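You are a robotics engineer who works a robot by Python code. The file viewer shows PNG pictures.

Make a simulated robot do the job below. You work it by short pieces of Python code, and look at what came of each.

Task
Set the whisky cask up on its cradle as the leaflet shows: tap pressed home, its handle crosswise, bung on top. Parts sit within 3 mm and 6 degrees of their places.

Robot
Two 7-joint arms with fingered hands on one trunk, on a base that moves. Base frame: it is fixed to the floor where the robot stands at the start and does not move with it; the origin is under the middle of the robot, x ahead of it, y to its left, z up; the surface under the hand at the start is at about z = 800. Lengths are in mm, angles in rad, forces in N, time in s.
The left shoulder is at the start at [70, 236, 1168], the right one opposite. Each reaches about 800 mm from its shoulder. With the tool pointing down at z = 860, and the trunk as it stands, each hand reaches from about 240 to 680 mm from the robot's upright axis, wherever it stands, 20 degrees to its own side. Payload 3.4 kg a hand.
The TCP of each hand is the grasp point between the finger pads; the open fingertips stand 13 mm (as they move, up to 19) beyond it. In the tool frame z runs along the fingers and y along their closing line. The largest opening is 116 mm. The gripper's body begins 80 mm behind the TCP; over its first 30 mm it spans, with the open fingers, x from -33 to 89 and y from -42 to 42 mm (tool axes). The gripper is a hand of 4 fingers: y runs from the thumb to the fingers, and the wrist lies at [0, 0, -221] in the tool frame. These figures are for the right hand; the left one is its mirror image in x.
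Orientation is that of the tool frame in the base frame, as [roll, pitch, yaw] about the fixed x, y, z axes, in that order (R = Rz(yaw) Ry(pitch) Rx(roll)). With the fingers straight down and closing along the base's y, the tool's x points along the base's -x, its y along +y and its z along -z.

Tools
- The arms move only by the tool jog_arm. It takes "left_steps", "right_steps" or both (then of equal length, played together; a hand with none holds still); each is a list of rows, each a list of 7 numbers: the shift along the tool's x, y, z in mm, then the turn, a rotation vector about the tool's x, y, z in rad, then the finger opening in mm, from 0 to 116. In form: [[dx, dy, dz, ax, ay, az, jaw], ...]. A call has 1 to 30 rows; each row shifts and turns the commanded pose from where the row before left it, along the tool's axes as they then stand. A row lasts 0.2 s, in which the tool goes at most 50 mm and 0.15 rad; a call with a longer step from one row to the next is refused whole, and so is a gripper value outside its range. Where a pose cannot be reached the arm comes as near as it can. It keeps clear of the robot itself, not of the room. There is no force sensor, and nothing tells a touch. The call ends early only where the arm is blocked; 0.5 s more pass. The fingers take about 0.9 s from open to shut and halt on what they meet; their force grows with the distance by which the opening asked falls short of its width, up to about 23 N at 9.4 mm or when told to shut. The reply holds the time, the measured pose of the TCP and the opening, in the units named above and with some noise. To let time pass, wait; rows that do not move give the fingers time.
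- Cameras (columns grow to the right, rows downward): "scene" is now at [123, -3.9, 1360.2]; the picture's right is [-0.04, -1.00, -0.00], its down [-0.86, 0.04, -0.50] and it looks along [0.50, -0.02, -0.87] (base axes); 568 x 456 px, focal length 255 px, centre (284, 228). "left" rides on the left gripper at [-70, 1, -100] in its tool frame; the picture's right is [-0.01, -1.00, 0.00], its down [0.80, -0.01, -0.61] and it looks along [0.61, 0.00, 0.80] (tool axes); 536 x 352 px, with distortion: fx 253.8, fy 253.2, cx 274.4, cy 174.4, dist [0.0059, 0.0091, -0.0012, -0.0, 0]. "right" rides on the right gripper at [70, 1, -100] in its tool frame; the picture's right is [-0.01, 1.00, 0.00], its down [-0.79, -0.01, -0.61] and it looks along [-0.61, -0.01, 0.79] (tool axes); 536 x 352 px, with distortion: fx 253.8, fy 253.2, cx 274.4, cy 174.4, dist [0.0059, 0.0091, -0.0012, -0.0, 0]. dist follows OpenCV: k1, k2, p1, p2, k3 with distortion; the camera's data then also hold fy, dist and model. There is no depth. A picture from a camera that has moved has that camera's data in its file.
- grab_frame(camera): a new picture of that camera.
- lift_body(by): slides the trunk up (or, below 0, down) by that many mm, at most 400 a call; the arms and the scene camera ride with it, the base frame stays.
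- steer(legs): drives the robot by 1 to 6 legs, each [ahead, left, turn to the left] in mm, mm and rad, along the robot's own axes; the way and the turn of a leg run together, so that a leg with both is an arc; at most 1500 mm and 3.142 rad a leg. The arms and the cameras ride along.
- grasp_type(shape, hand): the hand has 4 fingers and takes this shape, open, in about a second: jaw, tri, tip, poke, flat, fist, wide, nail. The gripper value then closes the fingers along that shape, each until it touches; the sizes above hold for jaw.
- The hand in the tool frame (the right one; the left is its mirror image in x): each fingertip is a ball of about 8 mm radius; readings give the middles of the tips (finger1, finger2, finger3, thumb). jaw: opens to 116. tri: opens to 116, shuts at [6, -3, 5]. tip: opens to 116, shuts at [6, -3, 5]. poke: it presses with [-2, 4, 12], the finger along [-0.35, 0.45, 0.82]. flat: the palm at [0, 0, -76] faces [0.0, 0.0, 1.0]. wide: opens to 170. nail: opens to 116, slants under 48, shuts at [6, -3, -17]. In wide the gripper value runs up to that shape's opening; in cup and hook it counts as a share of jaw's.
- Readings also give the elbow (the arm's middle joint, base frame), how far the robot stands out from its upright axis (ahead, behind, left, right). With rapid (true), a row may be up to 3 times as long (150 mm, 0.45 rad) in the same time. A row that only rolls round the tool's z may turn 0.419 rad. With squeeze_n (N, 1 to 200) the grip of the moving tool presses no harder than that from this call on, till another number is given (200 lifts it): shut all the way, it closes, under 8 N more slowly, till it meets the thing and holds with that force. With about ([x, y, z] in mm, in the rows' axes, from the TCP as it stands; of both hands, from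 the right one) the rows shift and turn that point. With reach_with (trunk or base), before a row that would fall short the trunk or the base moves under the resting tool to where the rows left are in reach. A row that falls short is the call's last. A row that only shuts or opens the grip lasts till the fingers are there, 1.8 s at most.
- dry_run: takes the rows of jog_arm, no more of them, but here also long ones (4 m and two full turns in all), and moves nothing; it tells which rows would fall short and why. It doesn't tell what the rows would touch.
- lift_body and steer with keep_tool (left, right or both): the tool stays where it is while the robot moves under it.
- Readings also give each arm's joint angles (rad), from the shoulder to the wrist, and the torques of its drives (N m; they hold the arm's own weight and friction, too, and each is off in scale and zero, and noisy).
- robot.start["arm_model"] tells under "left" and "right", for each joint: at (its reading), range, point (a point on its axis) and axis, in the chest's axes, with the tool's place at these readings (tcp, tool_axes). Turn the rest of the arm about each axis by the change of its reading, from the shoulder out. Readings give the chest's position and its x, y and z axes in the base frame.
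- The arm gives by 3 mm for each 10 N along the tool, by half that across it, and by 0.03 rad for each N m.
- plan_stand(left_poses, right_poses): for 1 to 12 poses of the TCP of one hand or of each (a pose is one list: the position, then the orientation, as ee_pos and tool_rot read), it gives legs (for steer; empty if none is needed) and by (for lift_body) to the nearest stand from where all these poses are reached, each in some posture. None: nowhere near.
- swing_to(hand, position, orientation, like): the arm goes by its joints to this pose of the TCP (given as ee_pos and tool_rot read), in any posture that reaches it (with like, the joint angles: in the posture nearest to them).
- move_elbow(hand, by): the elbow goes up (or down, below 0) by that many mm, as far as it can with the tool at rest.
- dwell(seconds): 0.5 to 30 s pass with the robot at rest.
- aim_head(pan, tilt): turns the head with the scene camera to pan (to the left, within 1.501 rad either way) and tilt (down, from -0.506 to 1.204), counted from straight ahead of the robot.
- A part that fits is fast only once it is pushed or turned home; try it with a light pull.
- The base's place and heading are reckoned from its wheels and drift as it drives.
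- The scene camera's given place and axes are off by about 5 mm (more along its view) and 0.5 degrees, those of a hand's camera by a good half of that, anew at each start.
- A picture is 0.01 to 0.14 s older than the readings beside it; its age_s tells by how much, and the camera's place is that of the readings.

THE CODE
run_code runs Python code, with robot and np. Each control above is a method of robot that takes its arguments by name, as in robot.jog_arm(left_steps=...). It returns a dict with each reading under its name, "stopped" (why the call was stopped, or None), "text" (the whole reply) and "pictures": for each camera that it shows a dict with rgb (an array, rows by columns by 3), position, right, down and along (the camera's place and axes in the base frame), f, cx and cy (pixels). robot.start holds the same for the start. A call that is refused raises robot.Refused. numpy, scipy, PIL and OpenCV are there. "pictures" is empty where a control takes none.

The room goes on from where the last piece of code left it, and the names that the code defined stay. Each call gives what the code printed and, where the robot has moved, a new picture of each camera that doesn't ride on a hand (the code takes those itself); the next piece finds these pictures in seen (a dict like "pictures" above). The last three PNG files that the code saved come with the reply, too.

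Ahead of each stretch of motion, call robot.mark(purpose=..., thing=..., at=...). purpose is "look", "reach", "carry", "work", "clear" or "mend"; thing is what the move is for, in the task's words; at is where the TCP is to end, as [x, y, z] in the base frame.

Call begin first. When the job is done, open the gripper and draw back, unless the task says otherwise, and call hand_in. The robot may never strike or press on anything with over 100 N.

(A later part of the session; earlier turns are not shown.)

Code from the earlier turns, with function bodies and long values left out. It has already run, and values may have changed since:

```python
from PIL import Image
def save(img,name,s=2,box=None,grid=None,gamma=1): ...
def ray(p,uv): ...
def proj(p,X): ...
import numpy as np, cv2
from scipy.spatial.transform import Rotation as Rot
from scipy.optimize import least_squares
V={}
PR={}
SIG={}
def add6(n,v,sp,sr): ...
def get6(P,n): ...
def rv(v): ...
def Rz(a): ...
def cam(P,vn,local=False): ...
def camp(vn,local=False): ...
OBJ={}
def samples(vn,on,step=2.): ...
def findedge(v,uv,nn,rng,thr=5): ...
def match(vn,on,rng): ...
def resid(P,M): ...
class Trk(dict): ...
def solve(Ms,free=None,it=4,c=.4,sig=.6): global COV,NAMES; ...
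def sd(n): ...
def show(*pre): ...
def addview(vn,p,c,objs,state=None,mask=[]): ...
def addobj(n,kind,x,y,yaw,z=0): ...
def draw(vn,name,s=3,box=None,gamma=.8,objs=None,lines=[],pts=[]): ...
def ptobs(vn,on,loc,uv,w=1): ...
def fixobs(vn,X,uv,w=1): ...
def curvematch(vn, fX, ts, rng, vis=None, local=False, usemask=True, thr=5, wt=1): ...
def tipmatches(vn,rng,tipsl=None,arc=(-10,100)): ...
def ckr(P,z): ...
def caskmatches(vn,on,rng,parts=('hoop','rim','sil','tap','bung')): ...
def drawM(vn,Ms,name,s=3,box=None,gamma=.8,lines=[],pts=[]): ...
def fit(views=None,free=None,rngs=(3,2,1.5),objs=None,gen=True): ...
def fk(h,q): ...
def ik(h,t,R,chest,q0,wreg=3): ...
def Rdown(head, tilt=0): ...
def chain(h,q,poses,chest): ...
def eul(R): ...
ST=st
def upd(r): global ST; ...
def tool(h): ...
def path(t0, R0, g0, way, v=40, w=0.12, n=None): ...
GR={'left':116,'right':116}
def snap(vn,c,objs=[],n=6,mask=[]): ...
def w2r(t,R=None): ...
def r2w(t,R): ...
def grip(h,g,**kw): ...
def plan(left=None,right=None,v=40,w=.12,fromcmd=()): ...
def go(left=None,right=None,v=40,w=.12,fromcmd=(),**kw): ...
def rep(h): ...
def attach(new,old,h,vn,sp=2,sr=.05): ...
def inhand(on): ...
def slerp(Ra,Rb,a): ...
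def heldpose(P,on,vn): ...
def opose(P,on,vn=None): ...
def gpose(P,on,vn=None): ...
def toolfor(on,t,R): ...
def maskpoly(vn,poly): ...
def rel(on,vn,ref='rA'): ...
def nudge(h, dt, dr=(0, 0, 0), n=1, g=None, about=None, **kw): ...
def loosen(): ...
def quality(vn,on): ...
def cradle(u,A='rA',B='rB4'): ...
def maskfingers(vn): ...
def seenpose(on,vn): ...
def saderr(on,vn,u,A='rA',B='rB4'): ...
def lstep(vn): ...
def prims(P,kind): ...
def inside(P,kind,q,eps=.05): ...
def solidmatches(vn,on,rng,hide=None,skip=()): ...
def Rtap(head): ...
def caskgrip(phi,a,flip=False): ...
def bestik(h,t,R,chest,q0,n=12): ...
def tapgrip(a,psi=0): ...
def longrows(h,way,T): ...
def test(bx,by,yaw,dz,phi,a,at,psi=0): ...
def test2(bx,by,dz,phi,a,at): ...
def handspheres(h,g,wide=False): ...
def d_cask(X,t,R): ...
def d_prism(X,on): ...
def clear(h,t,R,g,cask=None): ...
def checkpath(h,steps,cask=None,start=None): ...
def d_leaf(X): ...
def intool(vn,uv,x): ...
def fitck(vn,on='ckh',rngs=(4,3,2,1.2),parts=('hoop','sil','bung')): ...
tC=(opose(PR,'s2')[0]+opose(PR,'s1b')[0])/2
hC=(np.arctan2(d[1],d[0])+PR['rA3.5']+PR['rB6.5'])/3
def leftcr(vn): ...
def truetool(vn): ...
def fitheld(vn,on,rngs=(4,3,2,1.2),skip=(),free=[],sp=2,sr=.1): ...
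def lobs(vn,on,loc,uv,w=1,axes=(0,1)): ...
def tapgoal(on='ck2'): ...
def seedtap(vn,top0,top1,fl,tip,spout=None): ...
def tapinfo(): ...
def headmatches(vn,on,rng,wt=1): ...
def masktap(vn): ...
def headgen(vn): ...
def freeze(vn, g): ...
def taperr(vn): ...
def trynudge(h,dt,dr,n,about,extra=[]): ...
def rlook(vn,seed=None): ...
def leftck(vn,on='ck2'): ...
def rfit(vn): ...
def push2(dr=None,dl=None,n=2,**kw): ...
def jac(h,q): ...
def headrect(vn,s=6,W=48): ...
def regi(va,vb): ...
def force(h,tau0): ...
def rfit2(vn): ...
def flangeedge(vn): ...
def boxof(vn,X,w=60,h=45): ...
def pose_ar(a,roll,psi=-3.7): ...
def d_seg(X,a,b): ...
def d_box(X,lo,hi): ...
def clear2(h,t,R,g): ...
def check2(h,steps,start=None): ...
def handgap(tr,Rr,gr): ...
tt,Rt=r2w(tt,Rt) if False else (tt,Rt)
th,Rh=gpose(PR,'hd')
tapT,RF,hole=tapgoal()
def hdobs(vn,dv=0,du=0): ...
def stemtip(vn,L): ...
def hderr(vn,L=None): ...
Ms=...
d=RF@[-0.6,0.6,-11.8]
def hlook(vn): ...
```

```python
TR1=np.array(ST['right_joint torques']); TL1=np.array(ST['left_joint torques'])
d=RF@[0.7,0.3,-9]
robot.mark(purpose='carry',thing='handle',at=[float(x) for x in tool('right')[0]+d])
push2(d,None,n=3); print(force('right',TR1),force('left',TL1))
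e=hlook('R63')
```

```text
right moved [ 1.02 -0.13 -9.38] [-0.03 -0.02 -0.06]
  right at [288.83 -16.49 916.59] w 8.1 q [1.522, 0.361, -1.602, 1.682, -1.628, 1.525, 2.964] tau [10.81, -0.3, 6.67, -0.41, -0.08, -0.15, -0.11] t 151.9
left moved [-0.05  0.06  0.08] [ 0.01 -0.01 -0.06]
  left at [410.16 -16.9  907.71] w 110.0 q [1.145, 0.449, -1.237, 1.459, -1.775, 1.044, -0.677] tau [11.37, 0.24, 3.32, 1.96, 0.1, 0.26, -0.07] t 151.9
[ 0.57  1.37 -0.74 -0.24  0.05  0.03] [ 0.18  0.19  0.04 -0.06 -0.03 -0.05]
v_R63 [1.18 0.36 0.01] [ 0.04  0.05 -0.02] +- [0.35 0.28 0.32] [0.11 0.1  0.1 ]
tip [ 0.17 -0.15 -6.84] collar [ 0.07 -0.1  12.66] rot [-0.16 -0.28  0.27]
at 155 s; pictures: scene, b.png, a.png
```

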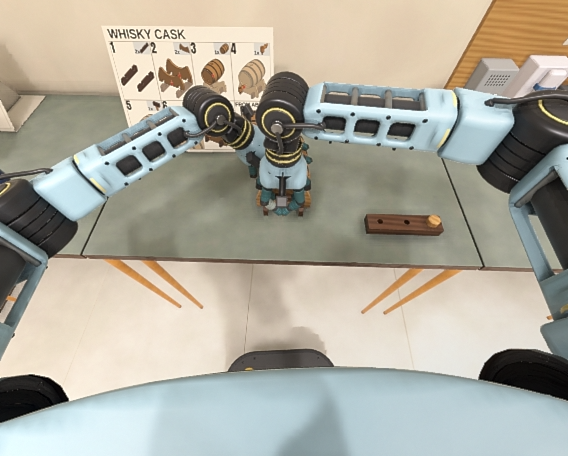

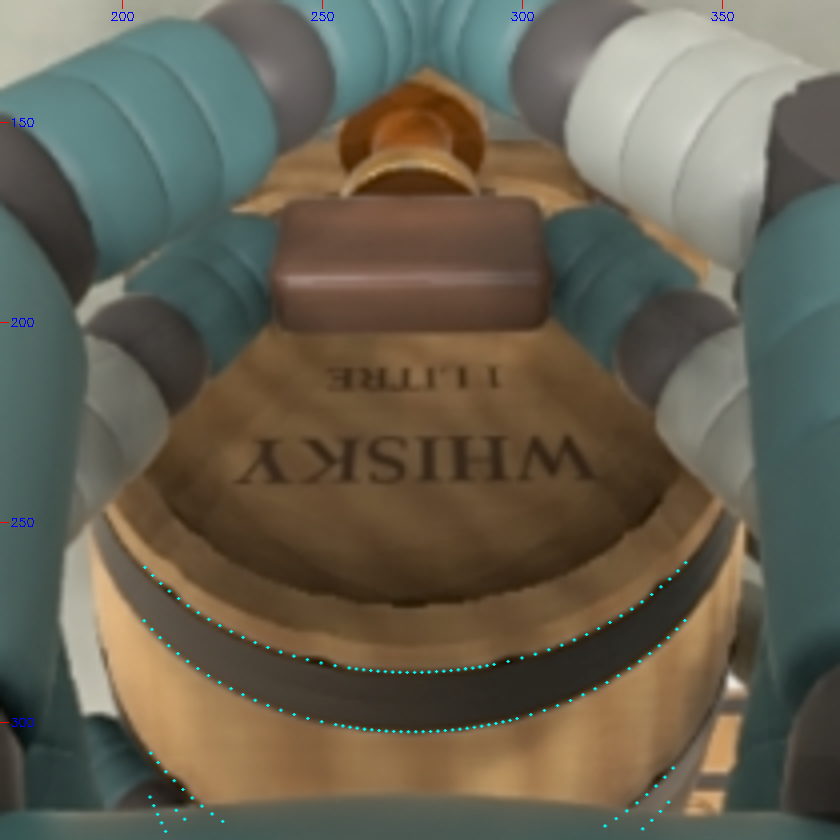

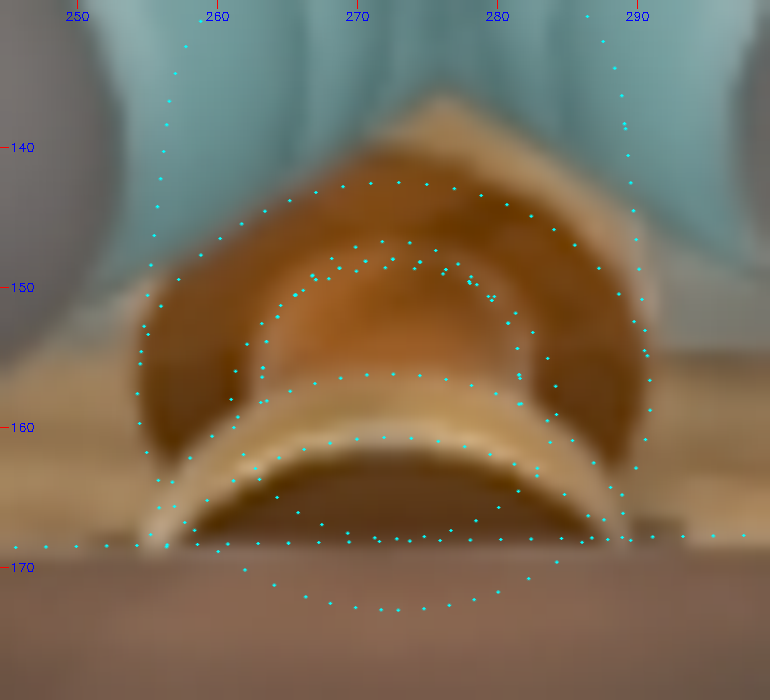

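```python
d=RF@[-0.3,0,-12]
robot.mark(purpose='work',thing='handle',at=[float(x) for x in tool('right')[0]+d])
push2(d,[0,0,-1.0],n=3); print(force('right',TR1),force('left',TL1))
e=hlook('R64')
```

```text
right moved [ -0.1    1.05 -11.48] [0.02 0.06 0.09]
  right at [288.73 -15.35 905.11] w 8.1 q [1.503, 0.358, -1.618, 1.681, -1.648, 1.506, 2.965] tau [10.62, -0.45, 6.62, -0.29, -0.07, -0.23, -0.08] t 159.6
left moved [-0.2  -0.01 -0.09] [-0.01 -0.   -0.01]
  left at [409.87 -16.92 907.62] w 110.0 q [1.145, 0.449, -1.237, 1.461, -1.775, 1.044, -0.675] tau [10.3, 0.04, 2.27, 2.15, 0.26, 0.63, -0.09] t 159.6
[ 0.43  1.78 -1.23 -0.25  0.01  0.  ] [-1.29  0.14 -1.52 -0.05 -0.04 -0.06]
v_R64 [ 0.79 -0.25 -0.42] [-0.01  0.07 -0.02] +- [0.47 0.27 0.3 ] [0.11 0.1  0.11]
tip [ -0.46   0.17 -18.68] collar [-0.54  0.23  0.82] rot [-0.19 -0.21  0.36]
at 163 s; pictures: scene, b.png, a.png
```

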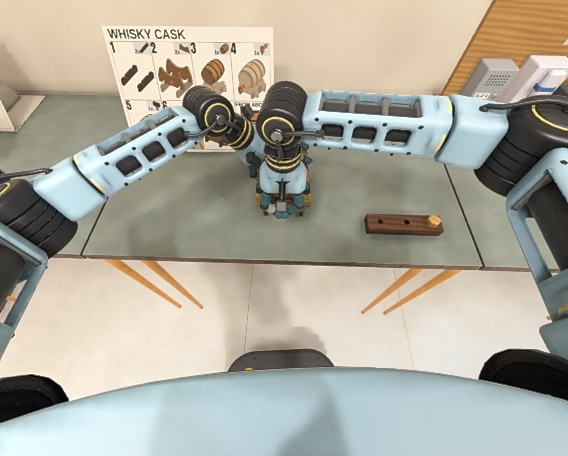

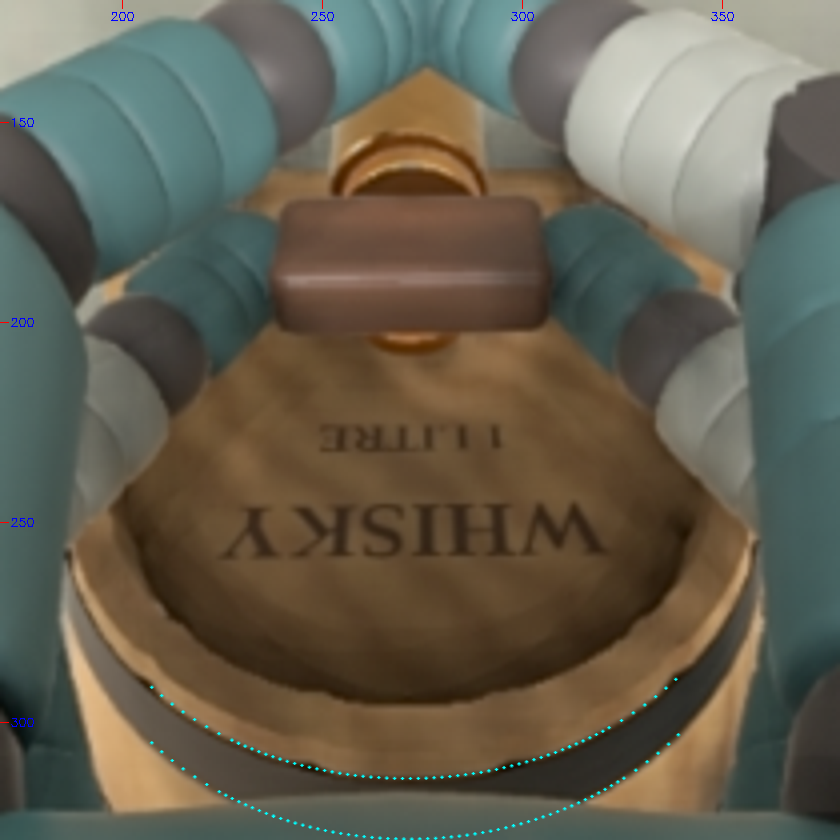

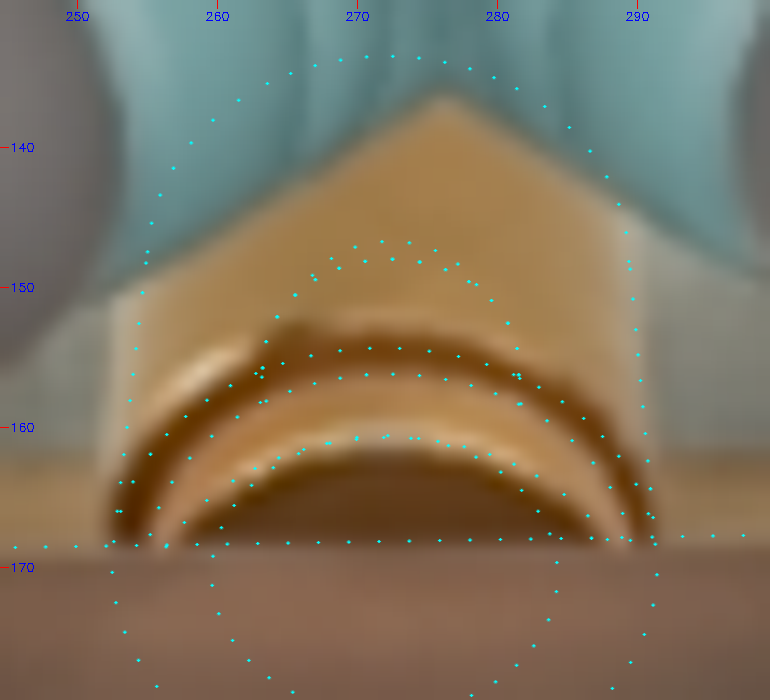

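```python
d=RF@[0,0,-5.0]
robot.mark(purpose='work',thing='handle',at=[float(x) for x in tool('right')[0]+[0,0,-1.5]])
push2(d,[0,0,-2.0],n=2); print(force('right',TR1),force('left',TL1))
e=hlook('R65')
def band(vn):
    I=V[vn]['img'].astype(float); return np.round(I[148:165,269:277,1].mean(1)).astype(int).tolist()
print(band('R64')); print(band('R65'))
```

```text
right moved [ 0.11  0.53 -2.36] [-0.04 -0.35 -0.07]
  right at [288.86 -14.82 902.86] w 8.2 q [1.497, 0.358, -1.621, 1.677, -1.656, 1.499, 2.965] tau [9.28, -0.74, 5.11, 0.01, 0.16, -0.35, -0.1] t 167.1
left moved [-2.05 -1.03  0.71] [ 0.02 -0.2  -0.17]
  left at [407.81 -17.95 908.33] w 110.0 q [1.145, 0.447, -1.239, 1.456, -1.775, 1.04, -0.682] tau [9.33, -0.55, 1.88, 1.41, 0.15, 0.42, 0.1] t 167.1
[-0.37  2.3  -5.03 -0.21  0.01  0.02] [ 1.21 -2.46 -4.34 -0.03  0.1   0.05]
v_R65 [ 0.66 -0.55 -0.16] [-0.03  0.03 -0.04] +- [0.5  0.27 0.3 ] [0.11 0.1  0.11]
tip [ -0.21   0.39 -20.51] collar [-0.41  0.46 -1.01] rot [-0.25 -0.59  0.27]
[90, 91, 91, 94, 102, 81, 45, 39, 59, 88, 93, 97, 121, 116, 56, 32, 33]
[92, 93, 93, 93, 93, 94, 105, 92, 53, 70, 87, 87, 100, 139, 87, 38, 34]
at 171 s; pictures: scene, b.png, a.png
```

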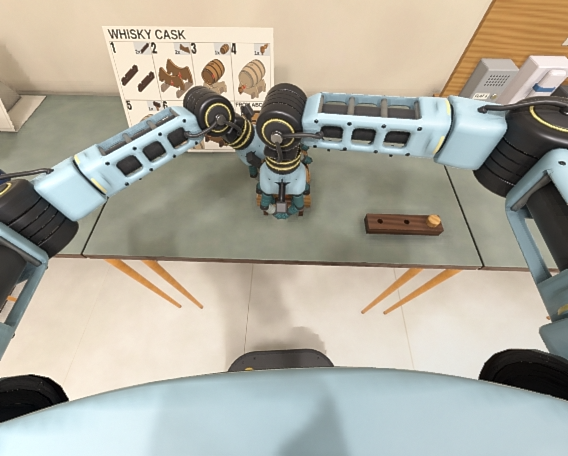

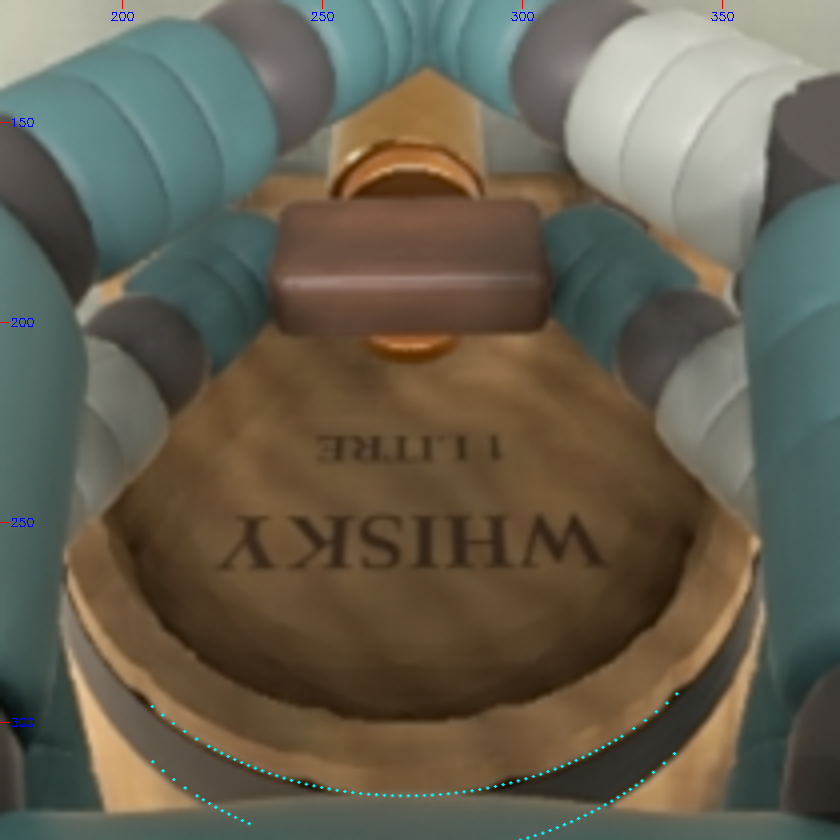

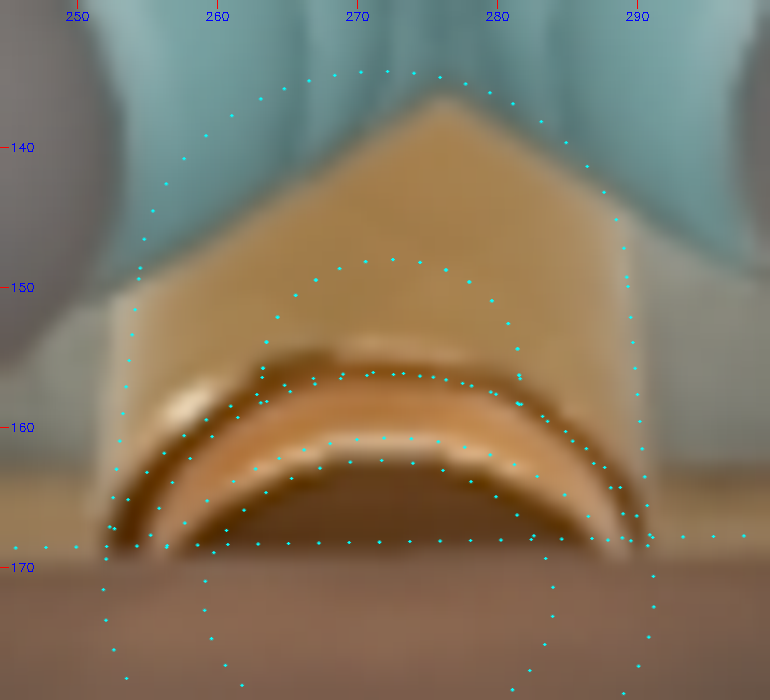

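```python
d=RF@[0,-0.4,-3.0]
robot.mark(purpose='work',thing='handle',at=[float(x) for x in tool('right')[0]+[0,0,-0.5]])
push2(d,[1.0,0.5,-1.5],n=2); print(force('right',TR1),force('left',TL1))
e=hlook('R66'); print(band('R65')); print(band('R66'))
```

```text
right moved [-0.13 -2.18 -1.07] [ 0.08 -0.27 -0.01]
  right at [288.74 -16.99 901.89] w 8.2 q [1.496, 0.36, -1.623, 1.681, -1.662, 1.496, 2.964] tau [7.58, 0.34, 3.43, 0.49, 0.45, 0.15, -0.07] t 174.8
left moved [ 0.67  0.26 -0.48] [-0.11 -0.24  0.07]
  left at [408.45 -17.79 907.87] w 109.9 q [1.143, 0.445, -1.239, 1.452, -1.777, 1.038, -0.684] tau [8.43, 1.71, 1.04, -0.22, -0.51, 0.72, 0.07] t 174.8
[-2.33 -0.53 -8.23 -0.02 -0.03 -0.  ] [ 3.43 -0.04 -7.33 -0.14  0.06  0.03]
v_R66 [0.63 0.94 0.1 ] [0.06 0.01 0.06] +- [0.52 0.27 0.3 ] [0.11 0.1  0.11]
tip [  0.01   0.12 -21.1 ] collar [-0.29  0.12 -1.6 ] rot [-0.08 -0.89  0.35]
[92, 93, 93, 93, 93, 94, 105, 92, 53, 70, 87, 87, 100, 139, 87, 38, 34]
[91, 92, 92, 92, 92, 92, 92, 93, 69, 56, 83, 88, 90, 114, 150, 70, 30]
at 178 s; pictures: scene, b.png, a.png
```

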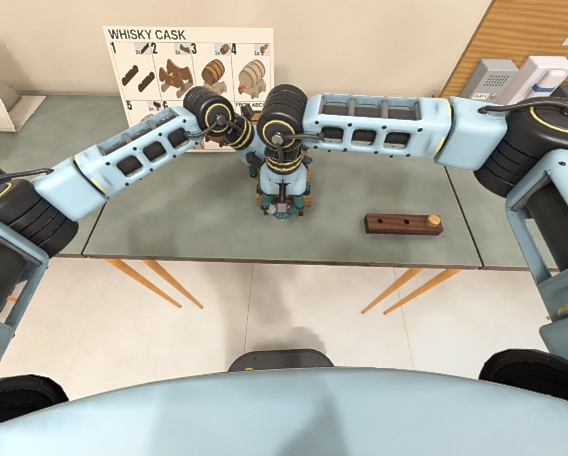

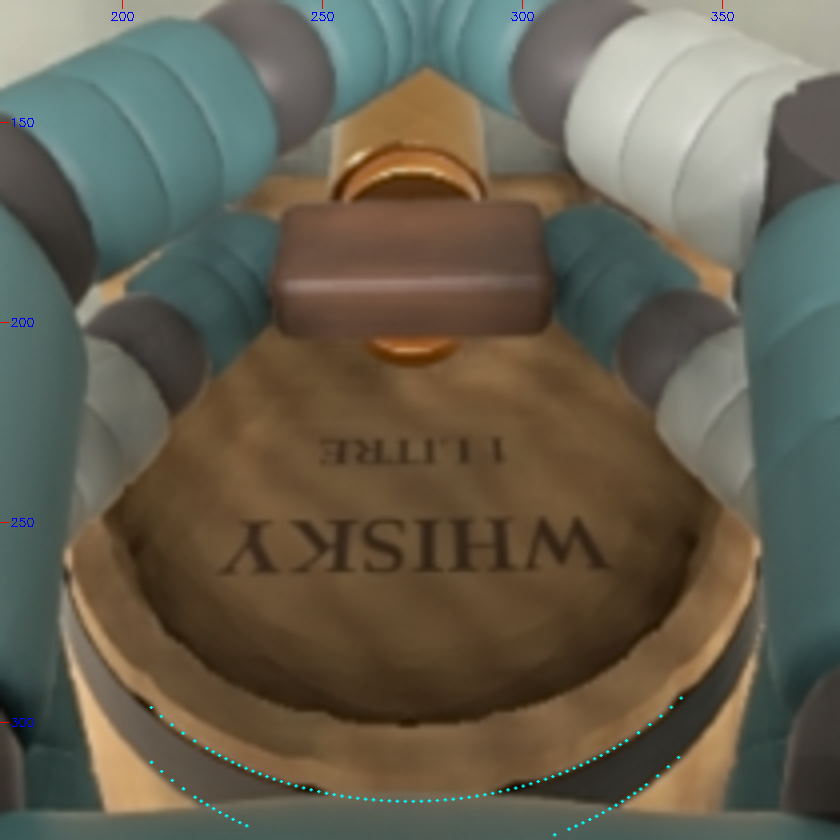

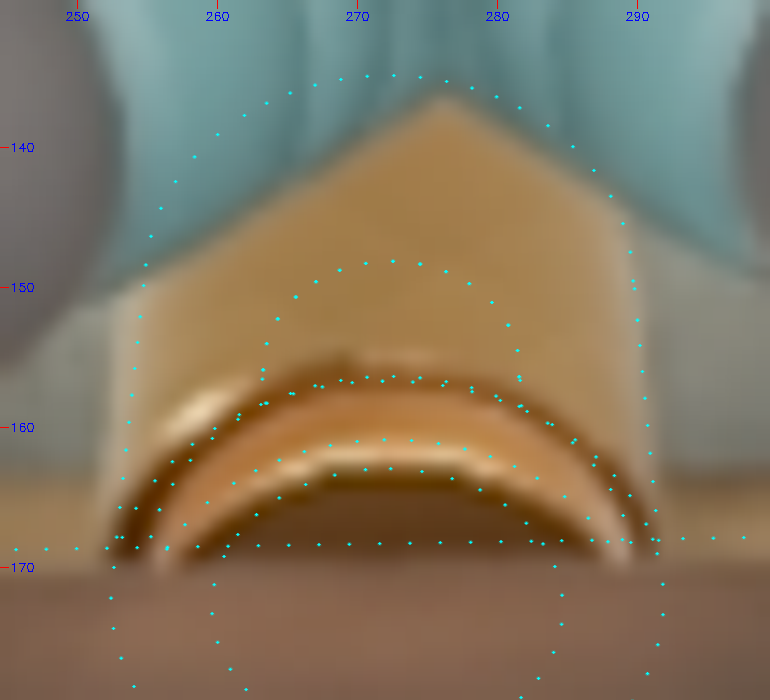

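```python
d=RF@[0.3,0,8.3]
robot.mark(purpose='work',thing='handle',at=[float(x) for x in tool('right')[0]+[0,0,2.5]])
push2(d,[-0.7,-0.3,3.5],n=2); print(force('right',TR1),force('left',TL1))
e=hlook('R67'); print(band('R66')); print(band('R67'))
```

```text
right moved [-0.88  1.2   4.66] [-0.05  0.68  0.06]
  right at [287.93 -15.8  906.64] w 8.2 q [1.503, 0.358, -1.616, 1.679, -1.648, 1.508, 2.964] tau [11.47, 0.3, 7.03, 0.26, 0.08, -0.15, -0.08] t 182.3
left moved [-0.57  0.51 -1.06] [ 0.18  0.52 -0.02]
  left at [407.87 -17.29 906.82] w 109.9 q [1.147, 0.447, -1.237, 1.456, -1.773, 1.044, -0.679] tau [10.55, 1.13, 3.02, 1.84, -0.1, 0.2, 0.0] t 182.3
[-0.5   0.3   1.16 -0.   -0.03  0.  ] [ 0.72  0.67 -1.61 -0.24 -0.14  0.05]
v_R67 [ 0.59  0.12 -0.73] [0.02 0.09 0.01] +- [0.47 0.27 0.3 ] [0.11 0.1  0.11]
tip [ -1.64   0.2  -17.8 ] collar [-1.69  0.25  1.7 ] rot [-0.17 -0.13  0.36]
[91, 92, 92, 92, 92, 92, 92, 93, 69, 56, 83, 88, 90, 114, 150, 70, 30]
[89, 90, 89, 91, 97, 82, 46, 35, 50, 80, 92, 95, 115, 133, 71, 32, 31]
at 186 s; pictures: scene, b.png, a.png
```

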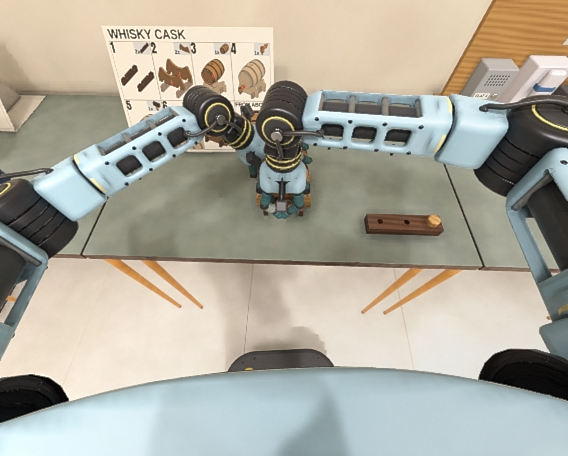

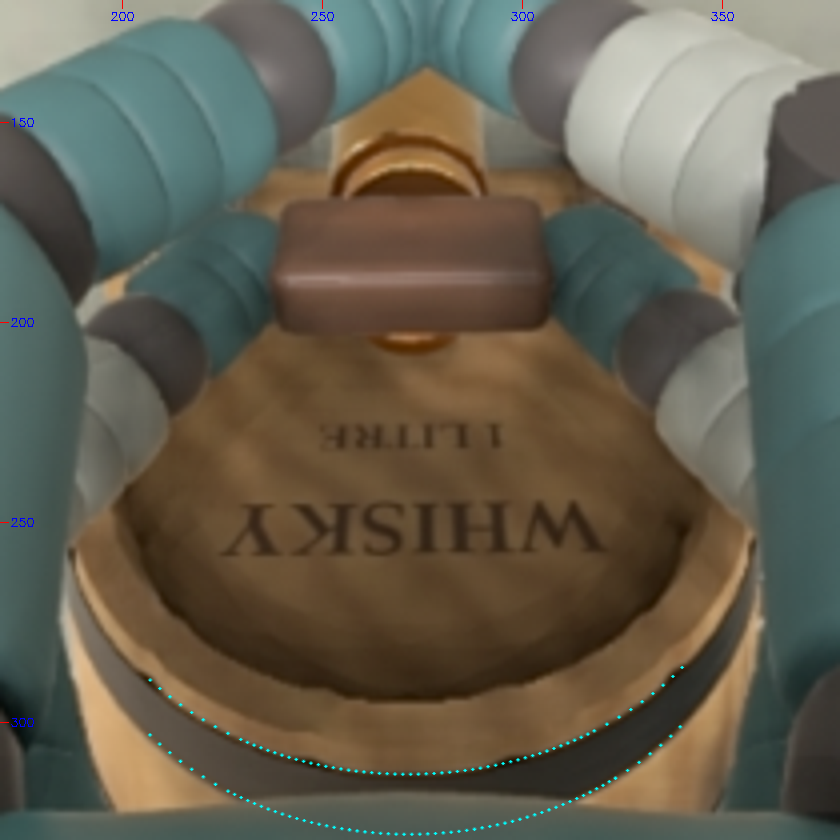

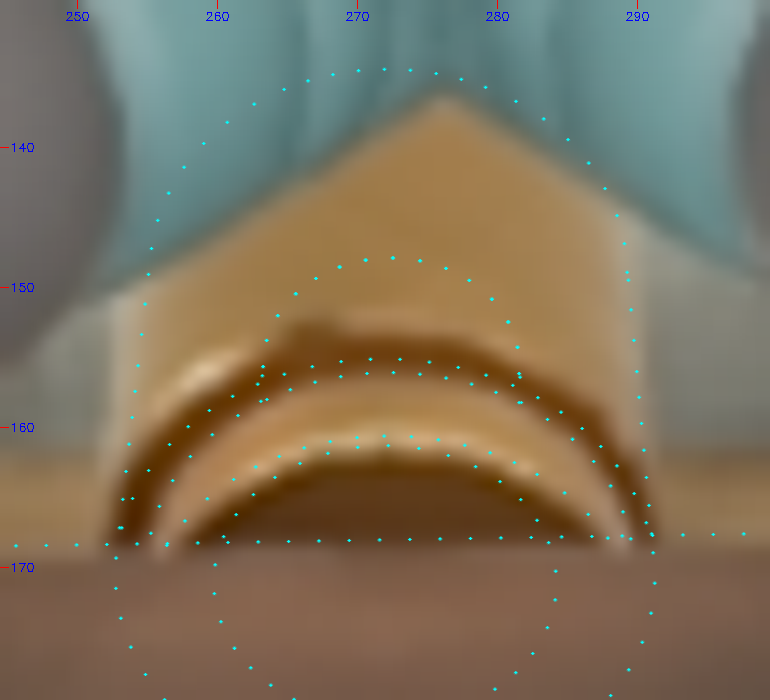

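```python
from scipy.ndimage import map_coordinates as mc, gaussian_filter as gf
def track(va,vb,uv,w=(20,18),g0=(0,0),mask=None):
    A=gf(V[va]['img'].astype(float).mean(2),.7); B=gf(V[vb]['img'].astype(float).mean(2),.7)
    yy,xx=np.mgrid[-w[1]:w[1]+1,-w[0]:w[0]+1].astype(float); m=np.hypot(xx/w[0],yy/w[1])<=1; xx,yy=xx[m],yy[m]
    a=mc(A,[uv[1]+yy,uv[0]+xx],order=1)
    f=lambda p: p[3]*mc(B,[uv[1]+p[1]+yy*(1+p[2]),uv[0]+p[0]+xx*(1+p[2])],order=1)+p[4]-a
    s=least_squares(f,[*g0,0,1,0],loss='soft_l1',f_scale=4,x_scale=[1,1,.03,.05,5]); return np.array(uv)+s.x[:2],s.x[2]
# camera pose against the head's grain
tF,RF,hole=tapgoal()
u,v=np.meshgrid(np.arange(-40,40,.6),np.arange(-14,34,.6)); m=(np.hypot(u,v-28)<40)&~((np.abs(u)<13)&(v<13)); Xh=hole-u[m][:,None]*RF[:,1]+v[m][:,None]*RF[:,2]
def hpimg(vn): g=V[vn]['img'].astype(float).mean(2); return gf(g,.7)/gf(g,6)
ref=proj(camp('R54'),Xh); ok=ref[:,1]>6; Xh=Xh[ok]; refv=mc(hpimg('R54'),ref[ok][:,::-1].T,order=1)
def headpose(vn,p0=np.zeros(6)):
    I=hpimg(vn); c=camp(vn)
    def T(p,X): return (X-hole)@rv(p[3:]).T+hole+p[:3]
    def f(p):
        uv=proj(c,T(p,Xh)); r=(mc(I,uv[:,::-1].T,order=1)-refv)*(uv[:,1]>6); return np.r_[r/.05,p[:3]/2,p[3:]/.008]
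    s=least_squares(f,p0,x_scale=[1,1,1,.01,.01,.01],loss='soft_l1'); return s.x,lambda X: proj(c,T(s.x,np.atleast_2d(X)))[0],np.std(s.fun[:-6])
s54=np.array([272.8,130.9]); o,d=ray(camp('R54'),s54); Xs=o+d*((tF[2]+12-o[2])/d[2]); print(Xs-tF)
f54=np.array([271.5,69.]); o,d=ray(camp('R54'),f54); Xf=o+d*((hole[2]+9.7-o[2])/d[2]); print(Xf-hole)
for vn,g0,gf0,p0 in (('R53',(0,-2),(-2,-1.5),0),('R55',(0,2),(0,1),0),('R56',(0,-2),(.5,-1.5),0),('R57',(-.5,-12.5),(1,-9),0)):
    best=min([headpose(vn,np.array([a,b,0,0,0,0.])) for a in(-1.5,0,1.5) for b in (-1,0,1)],key=lambda x:x[2]); p,pr_,e=best
    s,sc=track('R54',vn,s54,(28,24),g0); f,_=track('R54',vn,f54,(18,7),gf0)
    print(vn,'pose',p[:3],np.degrees(p[3:]),round(e,2),'| socket px',s-pr_(Xs),'scale %.3f'%sc,'| flange px',f-pr_(Xf))
```

```text
[-1.99 -0.47 12.  ]
[-4.52  0.06  9.7 ]
R53 pose [-0.5   0.33  1.02] [ 0.03  1.1  -0.42] 0.33 | socket px [3.77 4.3 ] scale -0.011 | flange px [1.24 2.6 ]
R55 pose [ 0.37 -0.09 -0.38] [-0.03 -0.81  0.24] 0.22 | socket px [ 0.04 -0.33] scale 0.010 | flange px [0.21 0.17]
R56 pose [-1.02  0.65  0.9 ] [-0.29  1.13 -0.29] 0.24 | socket px [0.05 0.4 ] scale -0.007 | flange px [ 0.07 -0.02]
R57 pose [-0.14  0.38  1.55] [ 0.1   1.26 -0.29] 0.3 | socket px [-1.07 -0.2 ] scale -0.009 | flange px [ 0.04 -0.  ]
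at 186 s; pictures: none, as the robot has not moved
```

```python
t0,R0=tool('right'); dn=R0.T@RF@[0.3,0,-3.2]
robot.mark(purpose='carry',thing='handle',at=[float(x) for x in t0+[0,0,-2.5]])
upd(robot.jog_arm(right_steps=[[*map(float,dn),0,0,0,0],[0,0,0,0,0,0,0]])); print(force('right',TR1))
p=snap('R68','right',[]); print(band('R68'))
robot.mark(purpose='clear',thing='handle',at=[float(x) for x in t0+[0,0,40]])
grip('right',48)
p=snap('R69','right',[]); print(band('R69')); save(p,'a.png',7,(200,110,350,240),grid=10,gamma=.7)
```

```text
[ 0.14  0.34 -0.74 -0.13 -0.01 -0.01]
[96, 96, 96, 96, 97, 105, 111, 57, 53, 81, 88, 91, 116, 135, 72, 33, 33]
  right at [288.45 -16.91 904.12] w 48.3 q [1.497, 0.36, -1.62, 1.679, -1.651, 1.503, 2.962] tau [11.19, 0.07, 6.58, 0.08, 0.01, -0.04, -0.1] t 192.9
[[19.2, 30.5, 4.9], [-19.4, 33.2, 5.3], [-18.9, -33.1, 4.9], [18.7, -31.7, 3.5]]
[111, 111, 111, 111, 110, 112, 138, 149, 81, 72, 94, 95, 98, 127, 140, 64, 30]
at 193 s; pictures: scene, a.png
```

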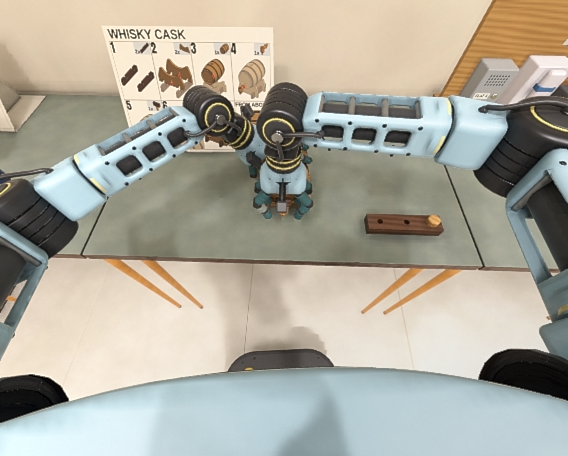

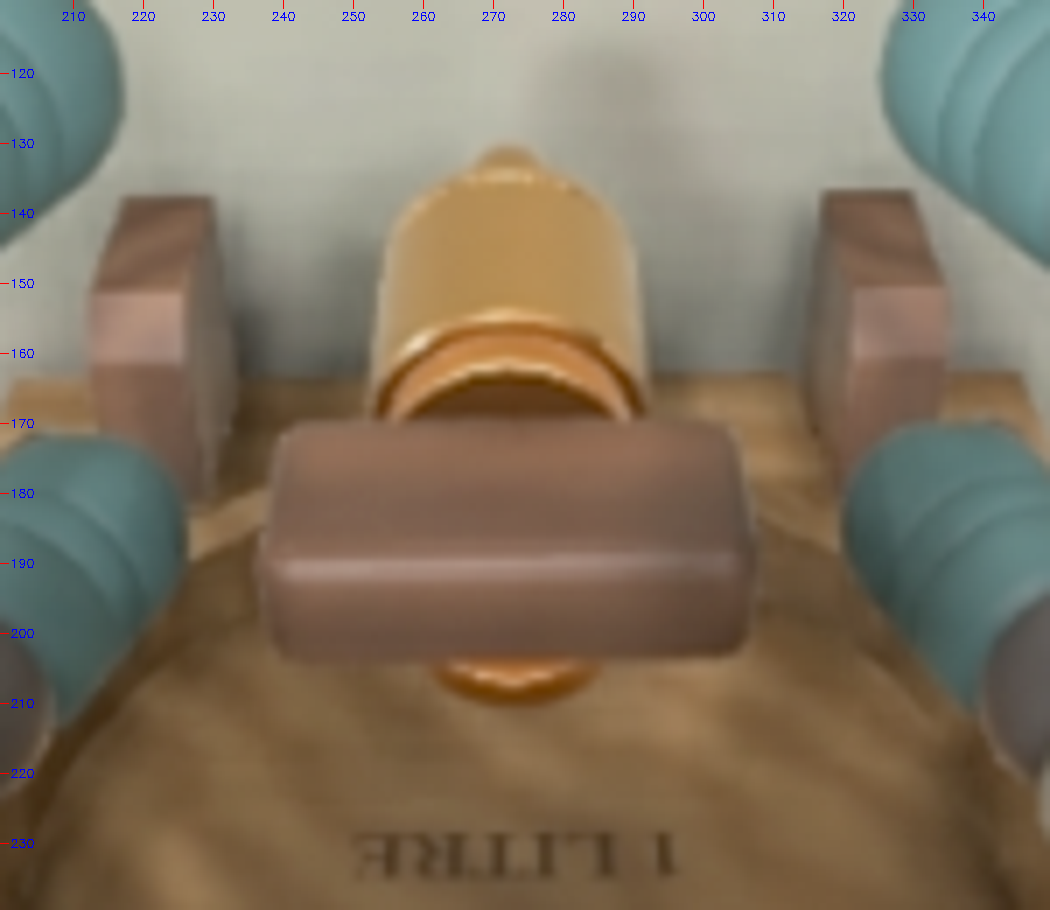

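```python
loosen()
def ckrel(on):
    tc,Rc=gpose(PR,on); Rr=Rz(np.radians(hC if abs(hC)>.5 else np.degrees(hC))); c=np.array([*tC[:2],PR['zt']])
    print(on,'from cradle centre',Rr.T@(tc-c),'rot',np.degrees(Rot.from_matrix(tapgoal(on)[1]@Rr.T).as_rotvec()))
print(hC,tC); ckrel('ck2')
pL=snap('L69','left',['s2','rA3','rB6','s1b']); pS=snap('S69','scene',[])
V['R69']['objs']=['s2','rA3','rB6']; V['R69']['mask'][:]=False
draw('R69','a.png',4,(150,100,400,330)); 
Ms=caskmatches('L69','ck2',1,('hoop','sil','bung')); drawM('L69',Ms,'b.png',2.2)
bp=['b_h1','b_h2','b_r0','b_r1','b_r2']
for k in bp: SIG[k]=(PR[k],1.5)
PR['b_h2']=15.5; PR['b_h1']=12.5; PR['b_r2']=12; PR['b_r0']=14.7; PR['b_r1']=15
for rr in (3,2,1.5):
    Ms=sum([solidmatches(vn,'bg',rr,skip=(2,3)) for vn in ('R37','R40')],[]); solve(Ms,['bg']+bp,c=max(.4,rr/3))
show('bg'); print({k:round(float(PR[k]),2) for k in bp})
ims=[]
for vn in ('R37','R40','R58','S69'):
    V[vn]['objs']=[]; drawM(vn,solidmatches(vn,'bg',1,skip=(2,3)),'c.png',6,boxof(vn,[277,-383,832],45,40)); ims.append(np.array(Image.open('c.png'))[:470,:530])
Image.fromarray(np.vstack([np.hstack(ims[:2]),np.hstack(ims[2:])])).save('c.png')
```

```text
-0.059207797552239795 [402.88 -24.03 902.66]
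ck2 from cradle centre [  0.49  -0.27 103.18] rot [ 0.05 -0.32 -0.09]
bg [ 277.67 -381.74  824.73] [-0.1  -0.21  0.  ] +- [0.29 0.26 0.27] [0.23 0.23 0.  ]
{'b_h1': 15.03, 'b_h2': 17.87, 'b_r0': 13.98, 'b_r1': 13.78, 'b_r2': 11.31}
at 193 s; pictures: a.png, b.png, c.png
```

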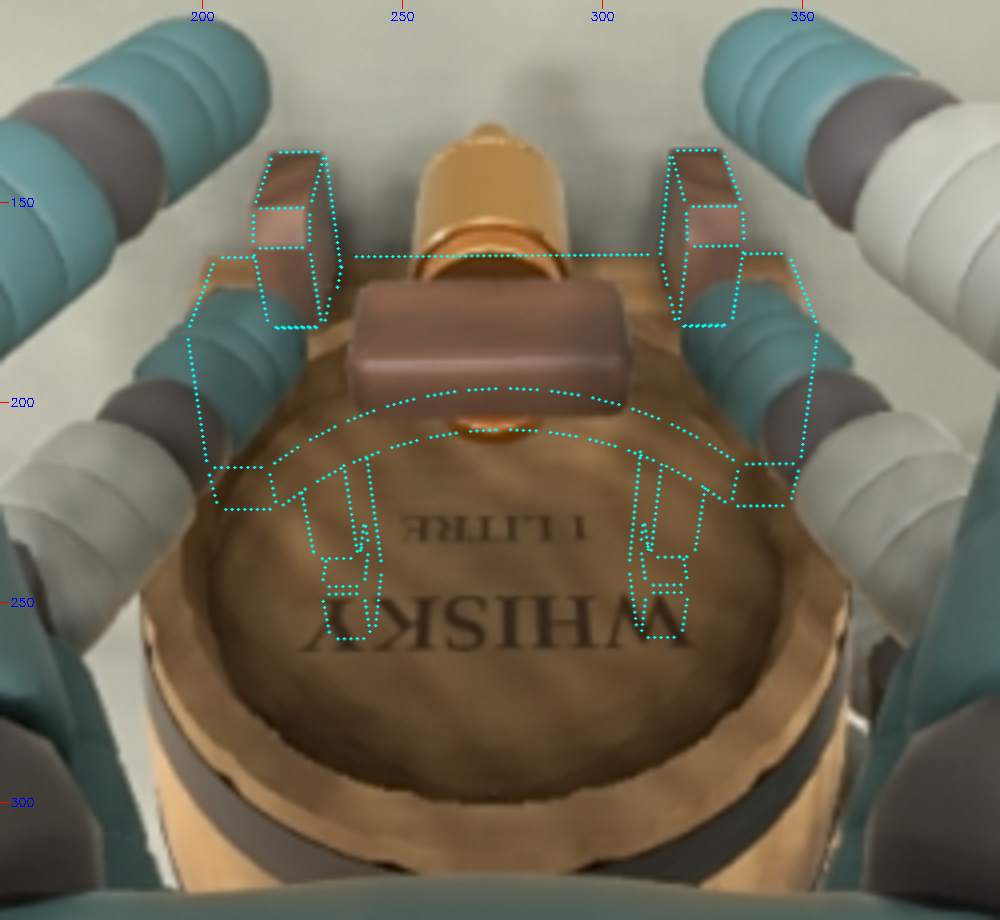

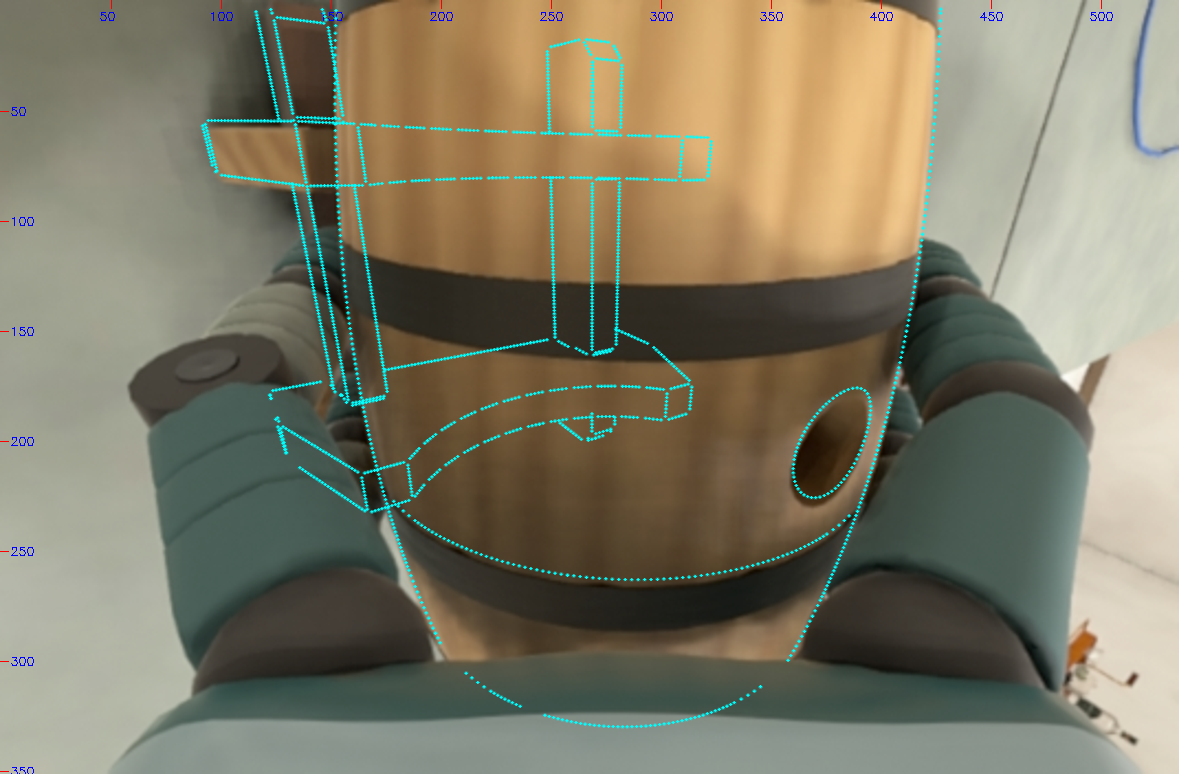

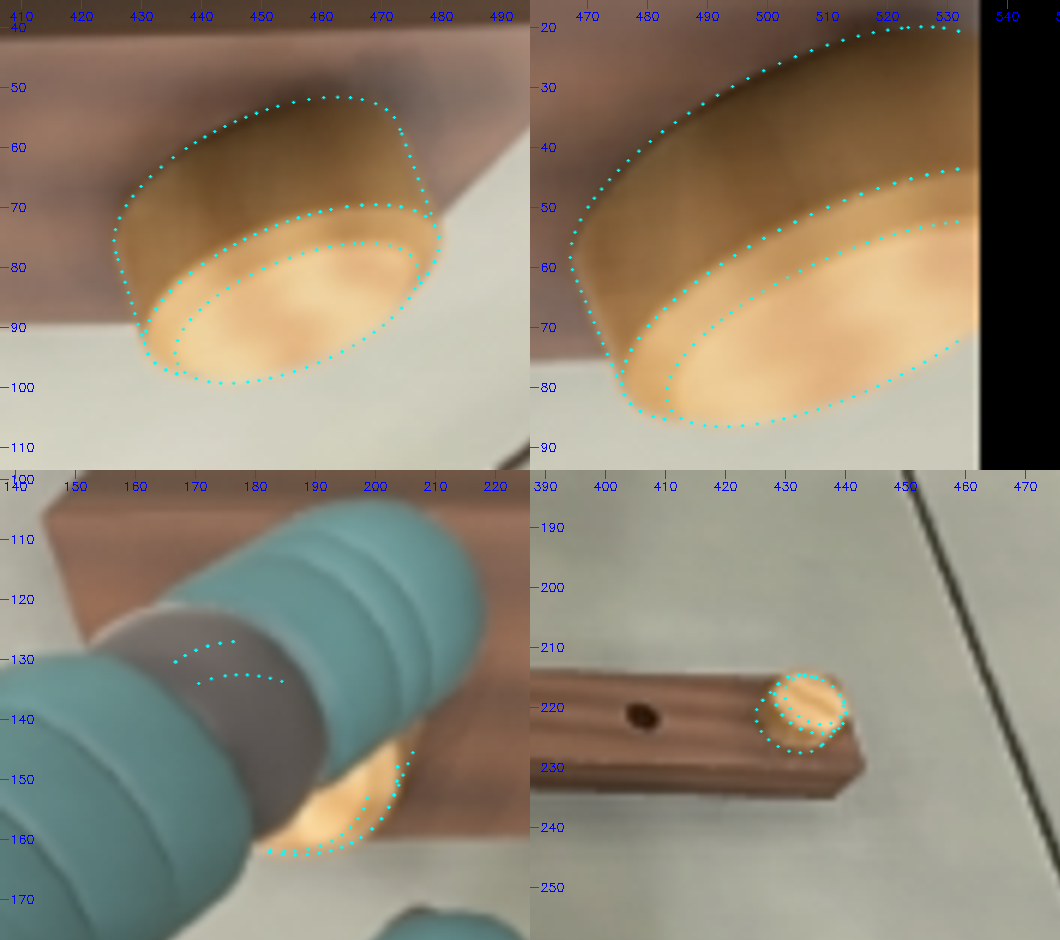

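```python
t0,R0=tool('right'); tl,Rl=tool('left'); print(Rl.round(2))
tb=get6(PR,'bg')[:3]; RwB=Rdown(190)
tB,RB=w2r(tb+[0,0,10.5+38]-RwB@[-19,0,4],RwB)
rway=[(t0+[-1,0,16],R0,48),(t0+[-6,-6,36],R0,48),(np.array([270,-120,945]),Rdown(180),46),(np.array([265,-300,915]),RB,44),(tB,RB,44)]
tLr=np.array([335,200,1000.])
zl=Rl[:,2]; rad=np.array([0,zl[1],zl[2]]); rad/=np.linalg.norm(rad)
lway=[(tl+[0,0,1]-rad*30,Rl,135),(tl-rad*75+[-8,0,0],Rl,135),(tl-rad*110+[-30,50,-5],Rl,130),(tLr,Rl,116)]
rr=path(t0,R0,48,rway,v=40); ll=[[*map(float,Rl.T@[0,0,1.]),0,0,0,135],[*map(float,Rl.T@[0,0,1.]),0,0,0,135],[0,0,0,0,0,0,135]]
ll+=path(tl,Rl,135,lway,v=40,n=len(rr)-3)
print(len(rr),len(ll)); print(np.round(rr,1)[:,:3].tolist()); print(np.round(ll,1)[:,[0,1,2,6]].tolist())
print(robot.dry_run(right_steps=rr,left_steps=ll)['text'][:500])
print(check2('right',rr)); print(check2('left',ll[3:])); print(checkpath('left',ll))
def track2(t,R,rows):
    out=[]
    for r in rows: t=t+R@np.array(r[:3]); R=R@rv(np.array(r[3:6])); out.append((t,R,r[6]))
    return out
g=[]
for a,b in zip(track2(t0,R0,rr),track2(tl,Rl,ll)):
    TL=(b[0],b[1]); g.append(round(handgap(a[0],a[1],a[2])))
print(g)
```

```text
[[-0.98  0.05  0.21]
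 [-0.07  0.83 -0.56]
 [-0.2  -0.56 -0.8 ]]
12 12
[[1.6, -0.5, -20.9], [6.5, -18.5, -17.2], [3.4, -39.0, -2.2], [2.2, -42.8, -0.7], [1.5, -37.1, 1.5], [2.3, -37.2, 4.5], [3.3, -37.0, 6.8], [4.5, -36.4, 8.3], [5.7, -35.3, 9.1], [6.8, -34.0, 12.5], [6.6, -33.1, 16.9], [2.9, -14.7, 8.2]]
[[-0.2, -0.6, -0.8, 135.0], [-0.2, -0.6, -0.8, 135.0], [0.0, 0.0, 0.0, 135.0], [-3.8, -0.2, -17.9, 135.0], [-4.7, -1.2, -33.8, 135.0], [1.6, 5.0, -30.7, 134.9], [4.2, 17.2, -28.4, 133.0], [6.4, 21.9, -25.9, 130.1], [8.0, 22.5, -22.3, 127.0], [9.3, 23.1, -21.9, 123.0], [10.6, 23.9, -21.2, 118.3], [5.2, 11.0, -9.2, 116.0]]
every row is in reach
left fingertips at the last pose, as now bent (base frame): [[358.0, 244.0, 965.0], [321.0, 243.0, 956.0], [313.0, 140.0, 1030.0], [350.0, 144.0, 1035.0]]
right fingertips at the last pose, as now bent (base frame): [[238.0, -355.0, 870.0], [275.0, -347.0, 870.0], [286.0, -412.0, 870.0], [248.0, -418.0, 871.0]]
{'cask': (17.8, 0), 'tap': (23.8, 0), 'holder': (39.6, 11), 'bung': (32.1, 11)}
{'cask': (7.0, 0), 'tap': (87.6, 0), 'holder': (198.9, 0), 'bung': (326.9, 0)}
{'table': (55, 0), 'leaf': (140, 0), 'cradle': (12, 0)}
[20, 31, 56, 72, 94, 130, 186, 248, 311, 375, 440, 469]
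at 193 s; pictures: scene
```

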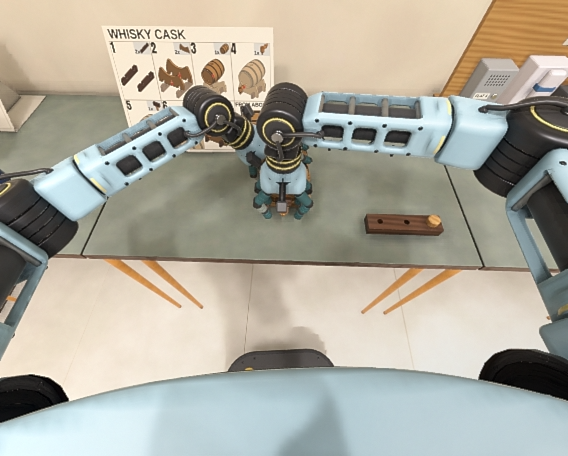

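```python
up=R0.T@np.array([0,0,1.])
rr=[[*map(float,up*d),0,0,0,48] for d in (10,18)]
rr+=path(t0+[0,0,28],R0,48,[(t0+[-8,-25,44],R0,48),(np.array([270,-140,945]),Rdown(181),46),(np.array([265,-310,915]),RB,44),(tB,RB,44)],v=36,n=14)
ll=[[*map(float,Rl.T@[0,0,.6]),0,0,0,135]]*3+[[0,0,0,0,0,0,135]]*2
ll+=path(tl,Rl,135,lway,v=40,n=len(rr)-5)
print(np.round(rr,1)[:,:3].tolist()); print(check2('left',ll[5:]),checkpath('left',ll),check2('right',rr))
robot.mark(purpose='reach',thing='bung',at=[float(x) for x in tB])
upd(robot.jog_arm(right_steps=rr,left_steps=ll)); GR['right']=44; GR['left']=116; rep('right'); rep('left'); print(tool('right')[0]-tB)
p=snap('R70','right',[]); pS=snap('S70','scene',[]); pL=snap('L70','left',[])
drawM('R70',solidmatches('R70','bg',1,skip=(2,3)),'a.png',6,(190,90,360,210)); save(pL,'l.png',2,gamma=.8); save(pS,'s.png',7,(225,115,345,230),gamma=.8)
```

```text
[[-0.0, -0.0, -10.0], [-0.0, -0.0, -18.0], [3.9, -13.1, -11.1], [3.9, -26.3, -4.8], [2.3, -29.4, 0.7], [1.9, -30.6, 1.2], [1.7, -29.9, 1.5], [1.8, -29.5, 2.5], [2.3, -29.6, 3.9], [2.9, -29.5, 5.1], [3.6, -29.0, 6.2], [4.3, -28.3, 7.0], [5.0, -27.2, 8.1], [5.3, -26.2, 12.2], [5.2, -25.5, 15.2], [2.3, -11.3, 7.3]]
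{'cask': (6.2, 0), 'tap': (86.9, 0), 'holder': (197.2, 0), 'bung': (325.4, 0)} {'table': (55, 0), 'leaf': (140, 0), 'cradle': (12, 0)} {'cask': (16.9, 0), 'tap': (20.4, 0), 'holder': (39.6, 15), 'bung': (32.1, 15)}
  right at [ 262.79 -383.47  875.21] w 45.3 q [1.393, 1.426, -1.606, 1.911, -1.663, 1.381, 1.902] tau [6.37, 2.16, 6.36, 0.3, -0.04, -0.06, -0.04] t 196.8
  left at [334.46 196.66 998.23] w 116.0 q [1.063, 1.196, -0.967, 1.929, -1.361, 1.201, -0.929] tau [10.25, 3.46, 5.76, 0.75, 0.28, -0.43, -0.01] t 196.8
[ 0.18  0.55 -1.9 ]
at 197 s; pictures: scene, a.png, l.png, s.png
```

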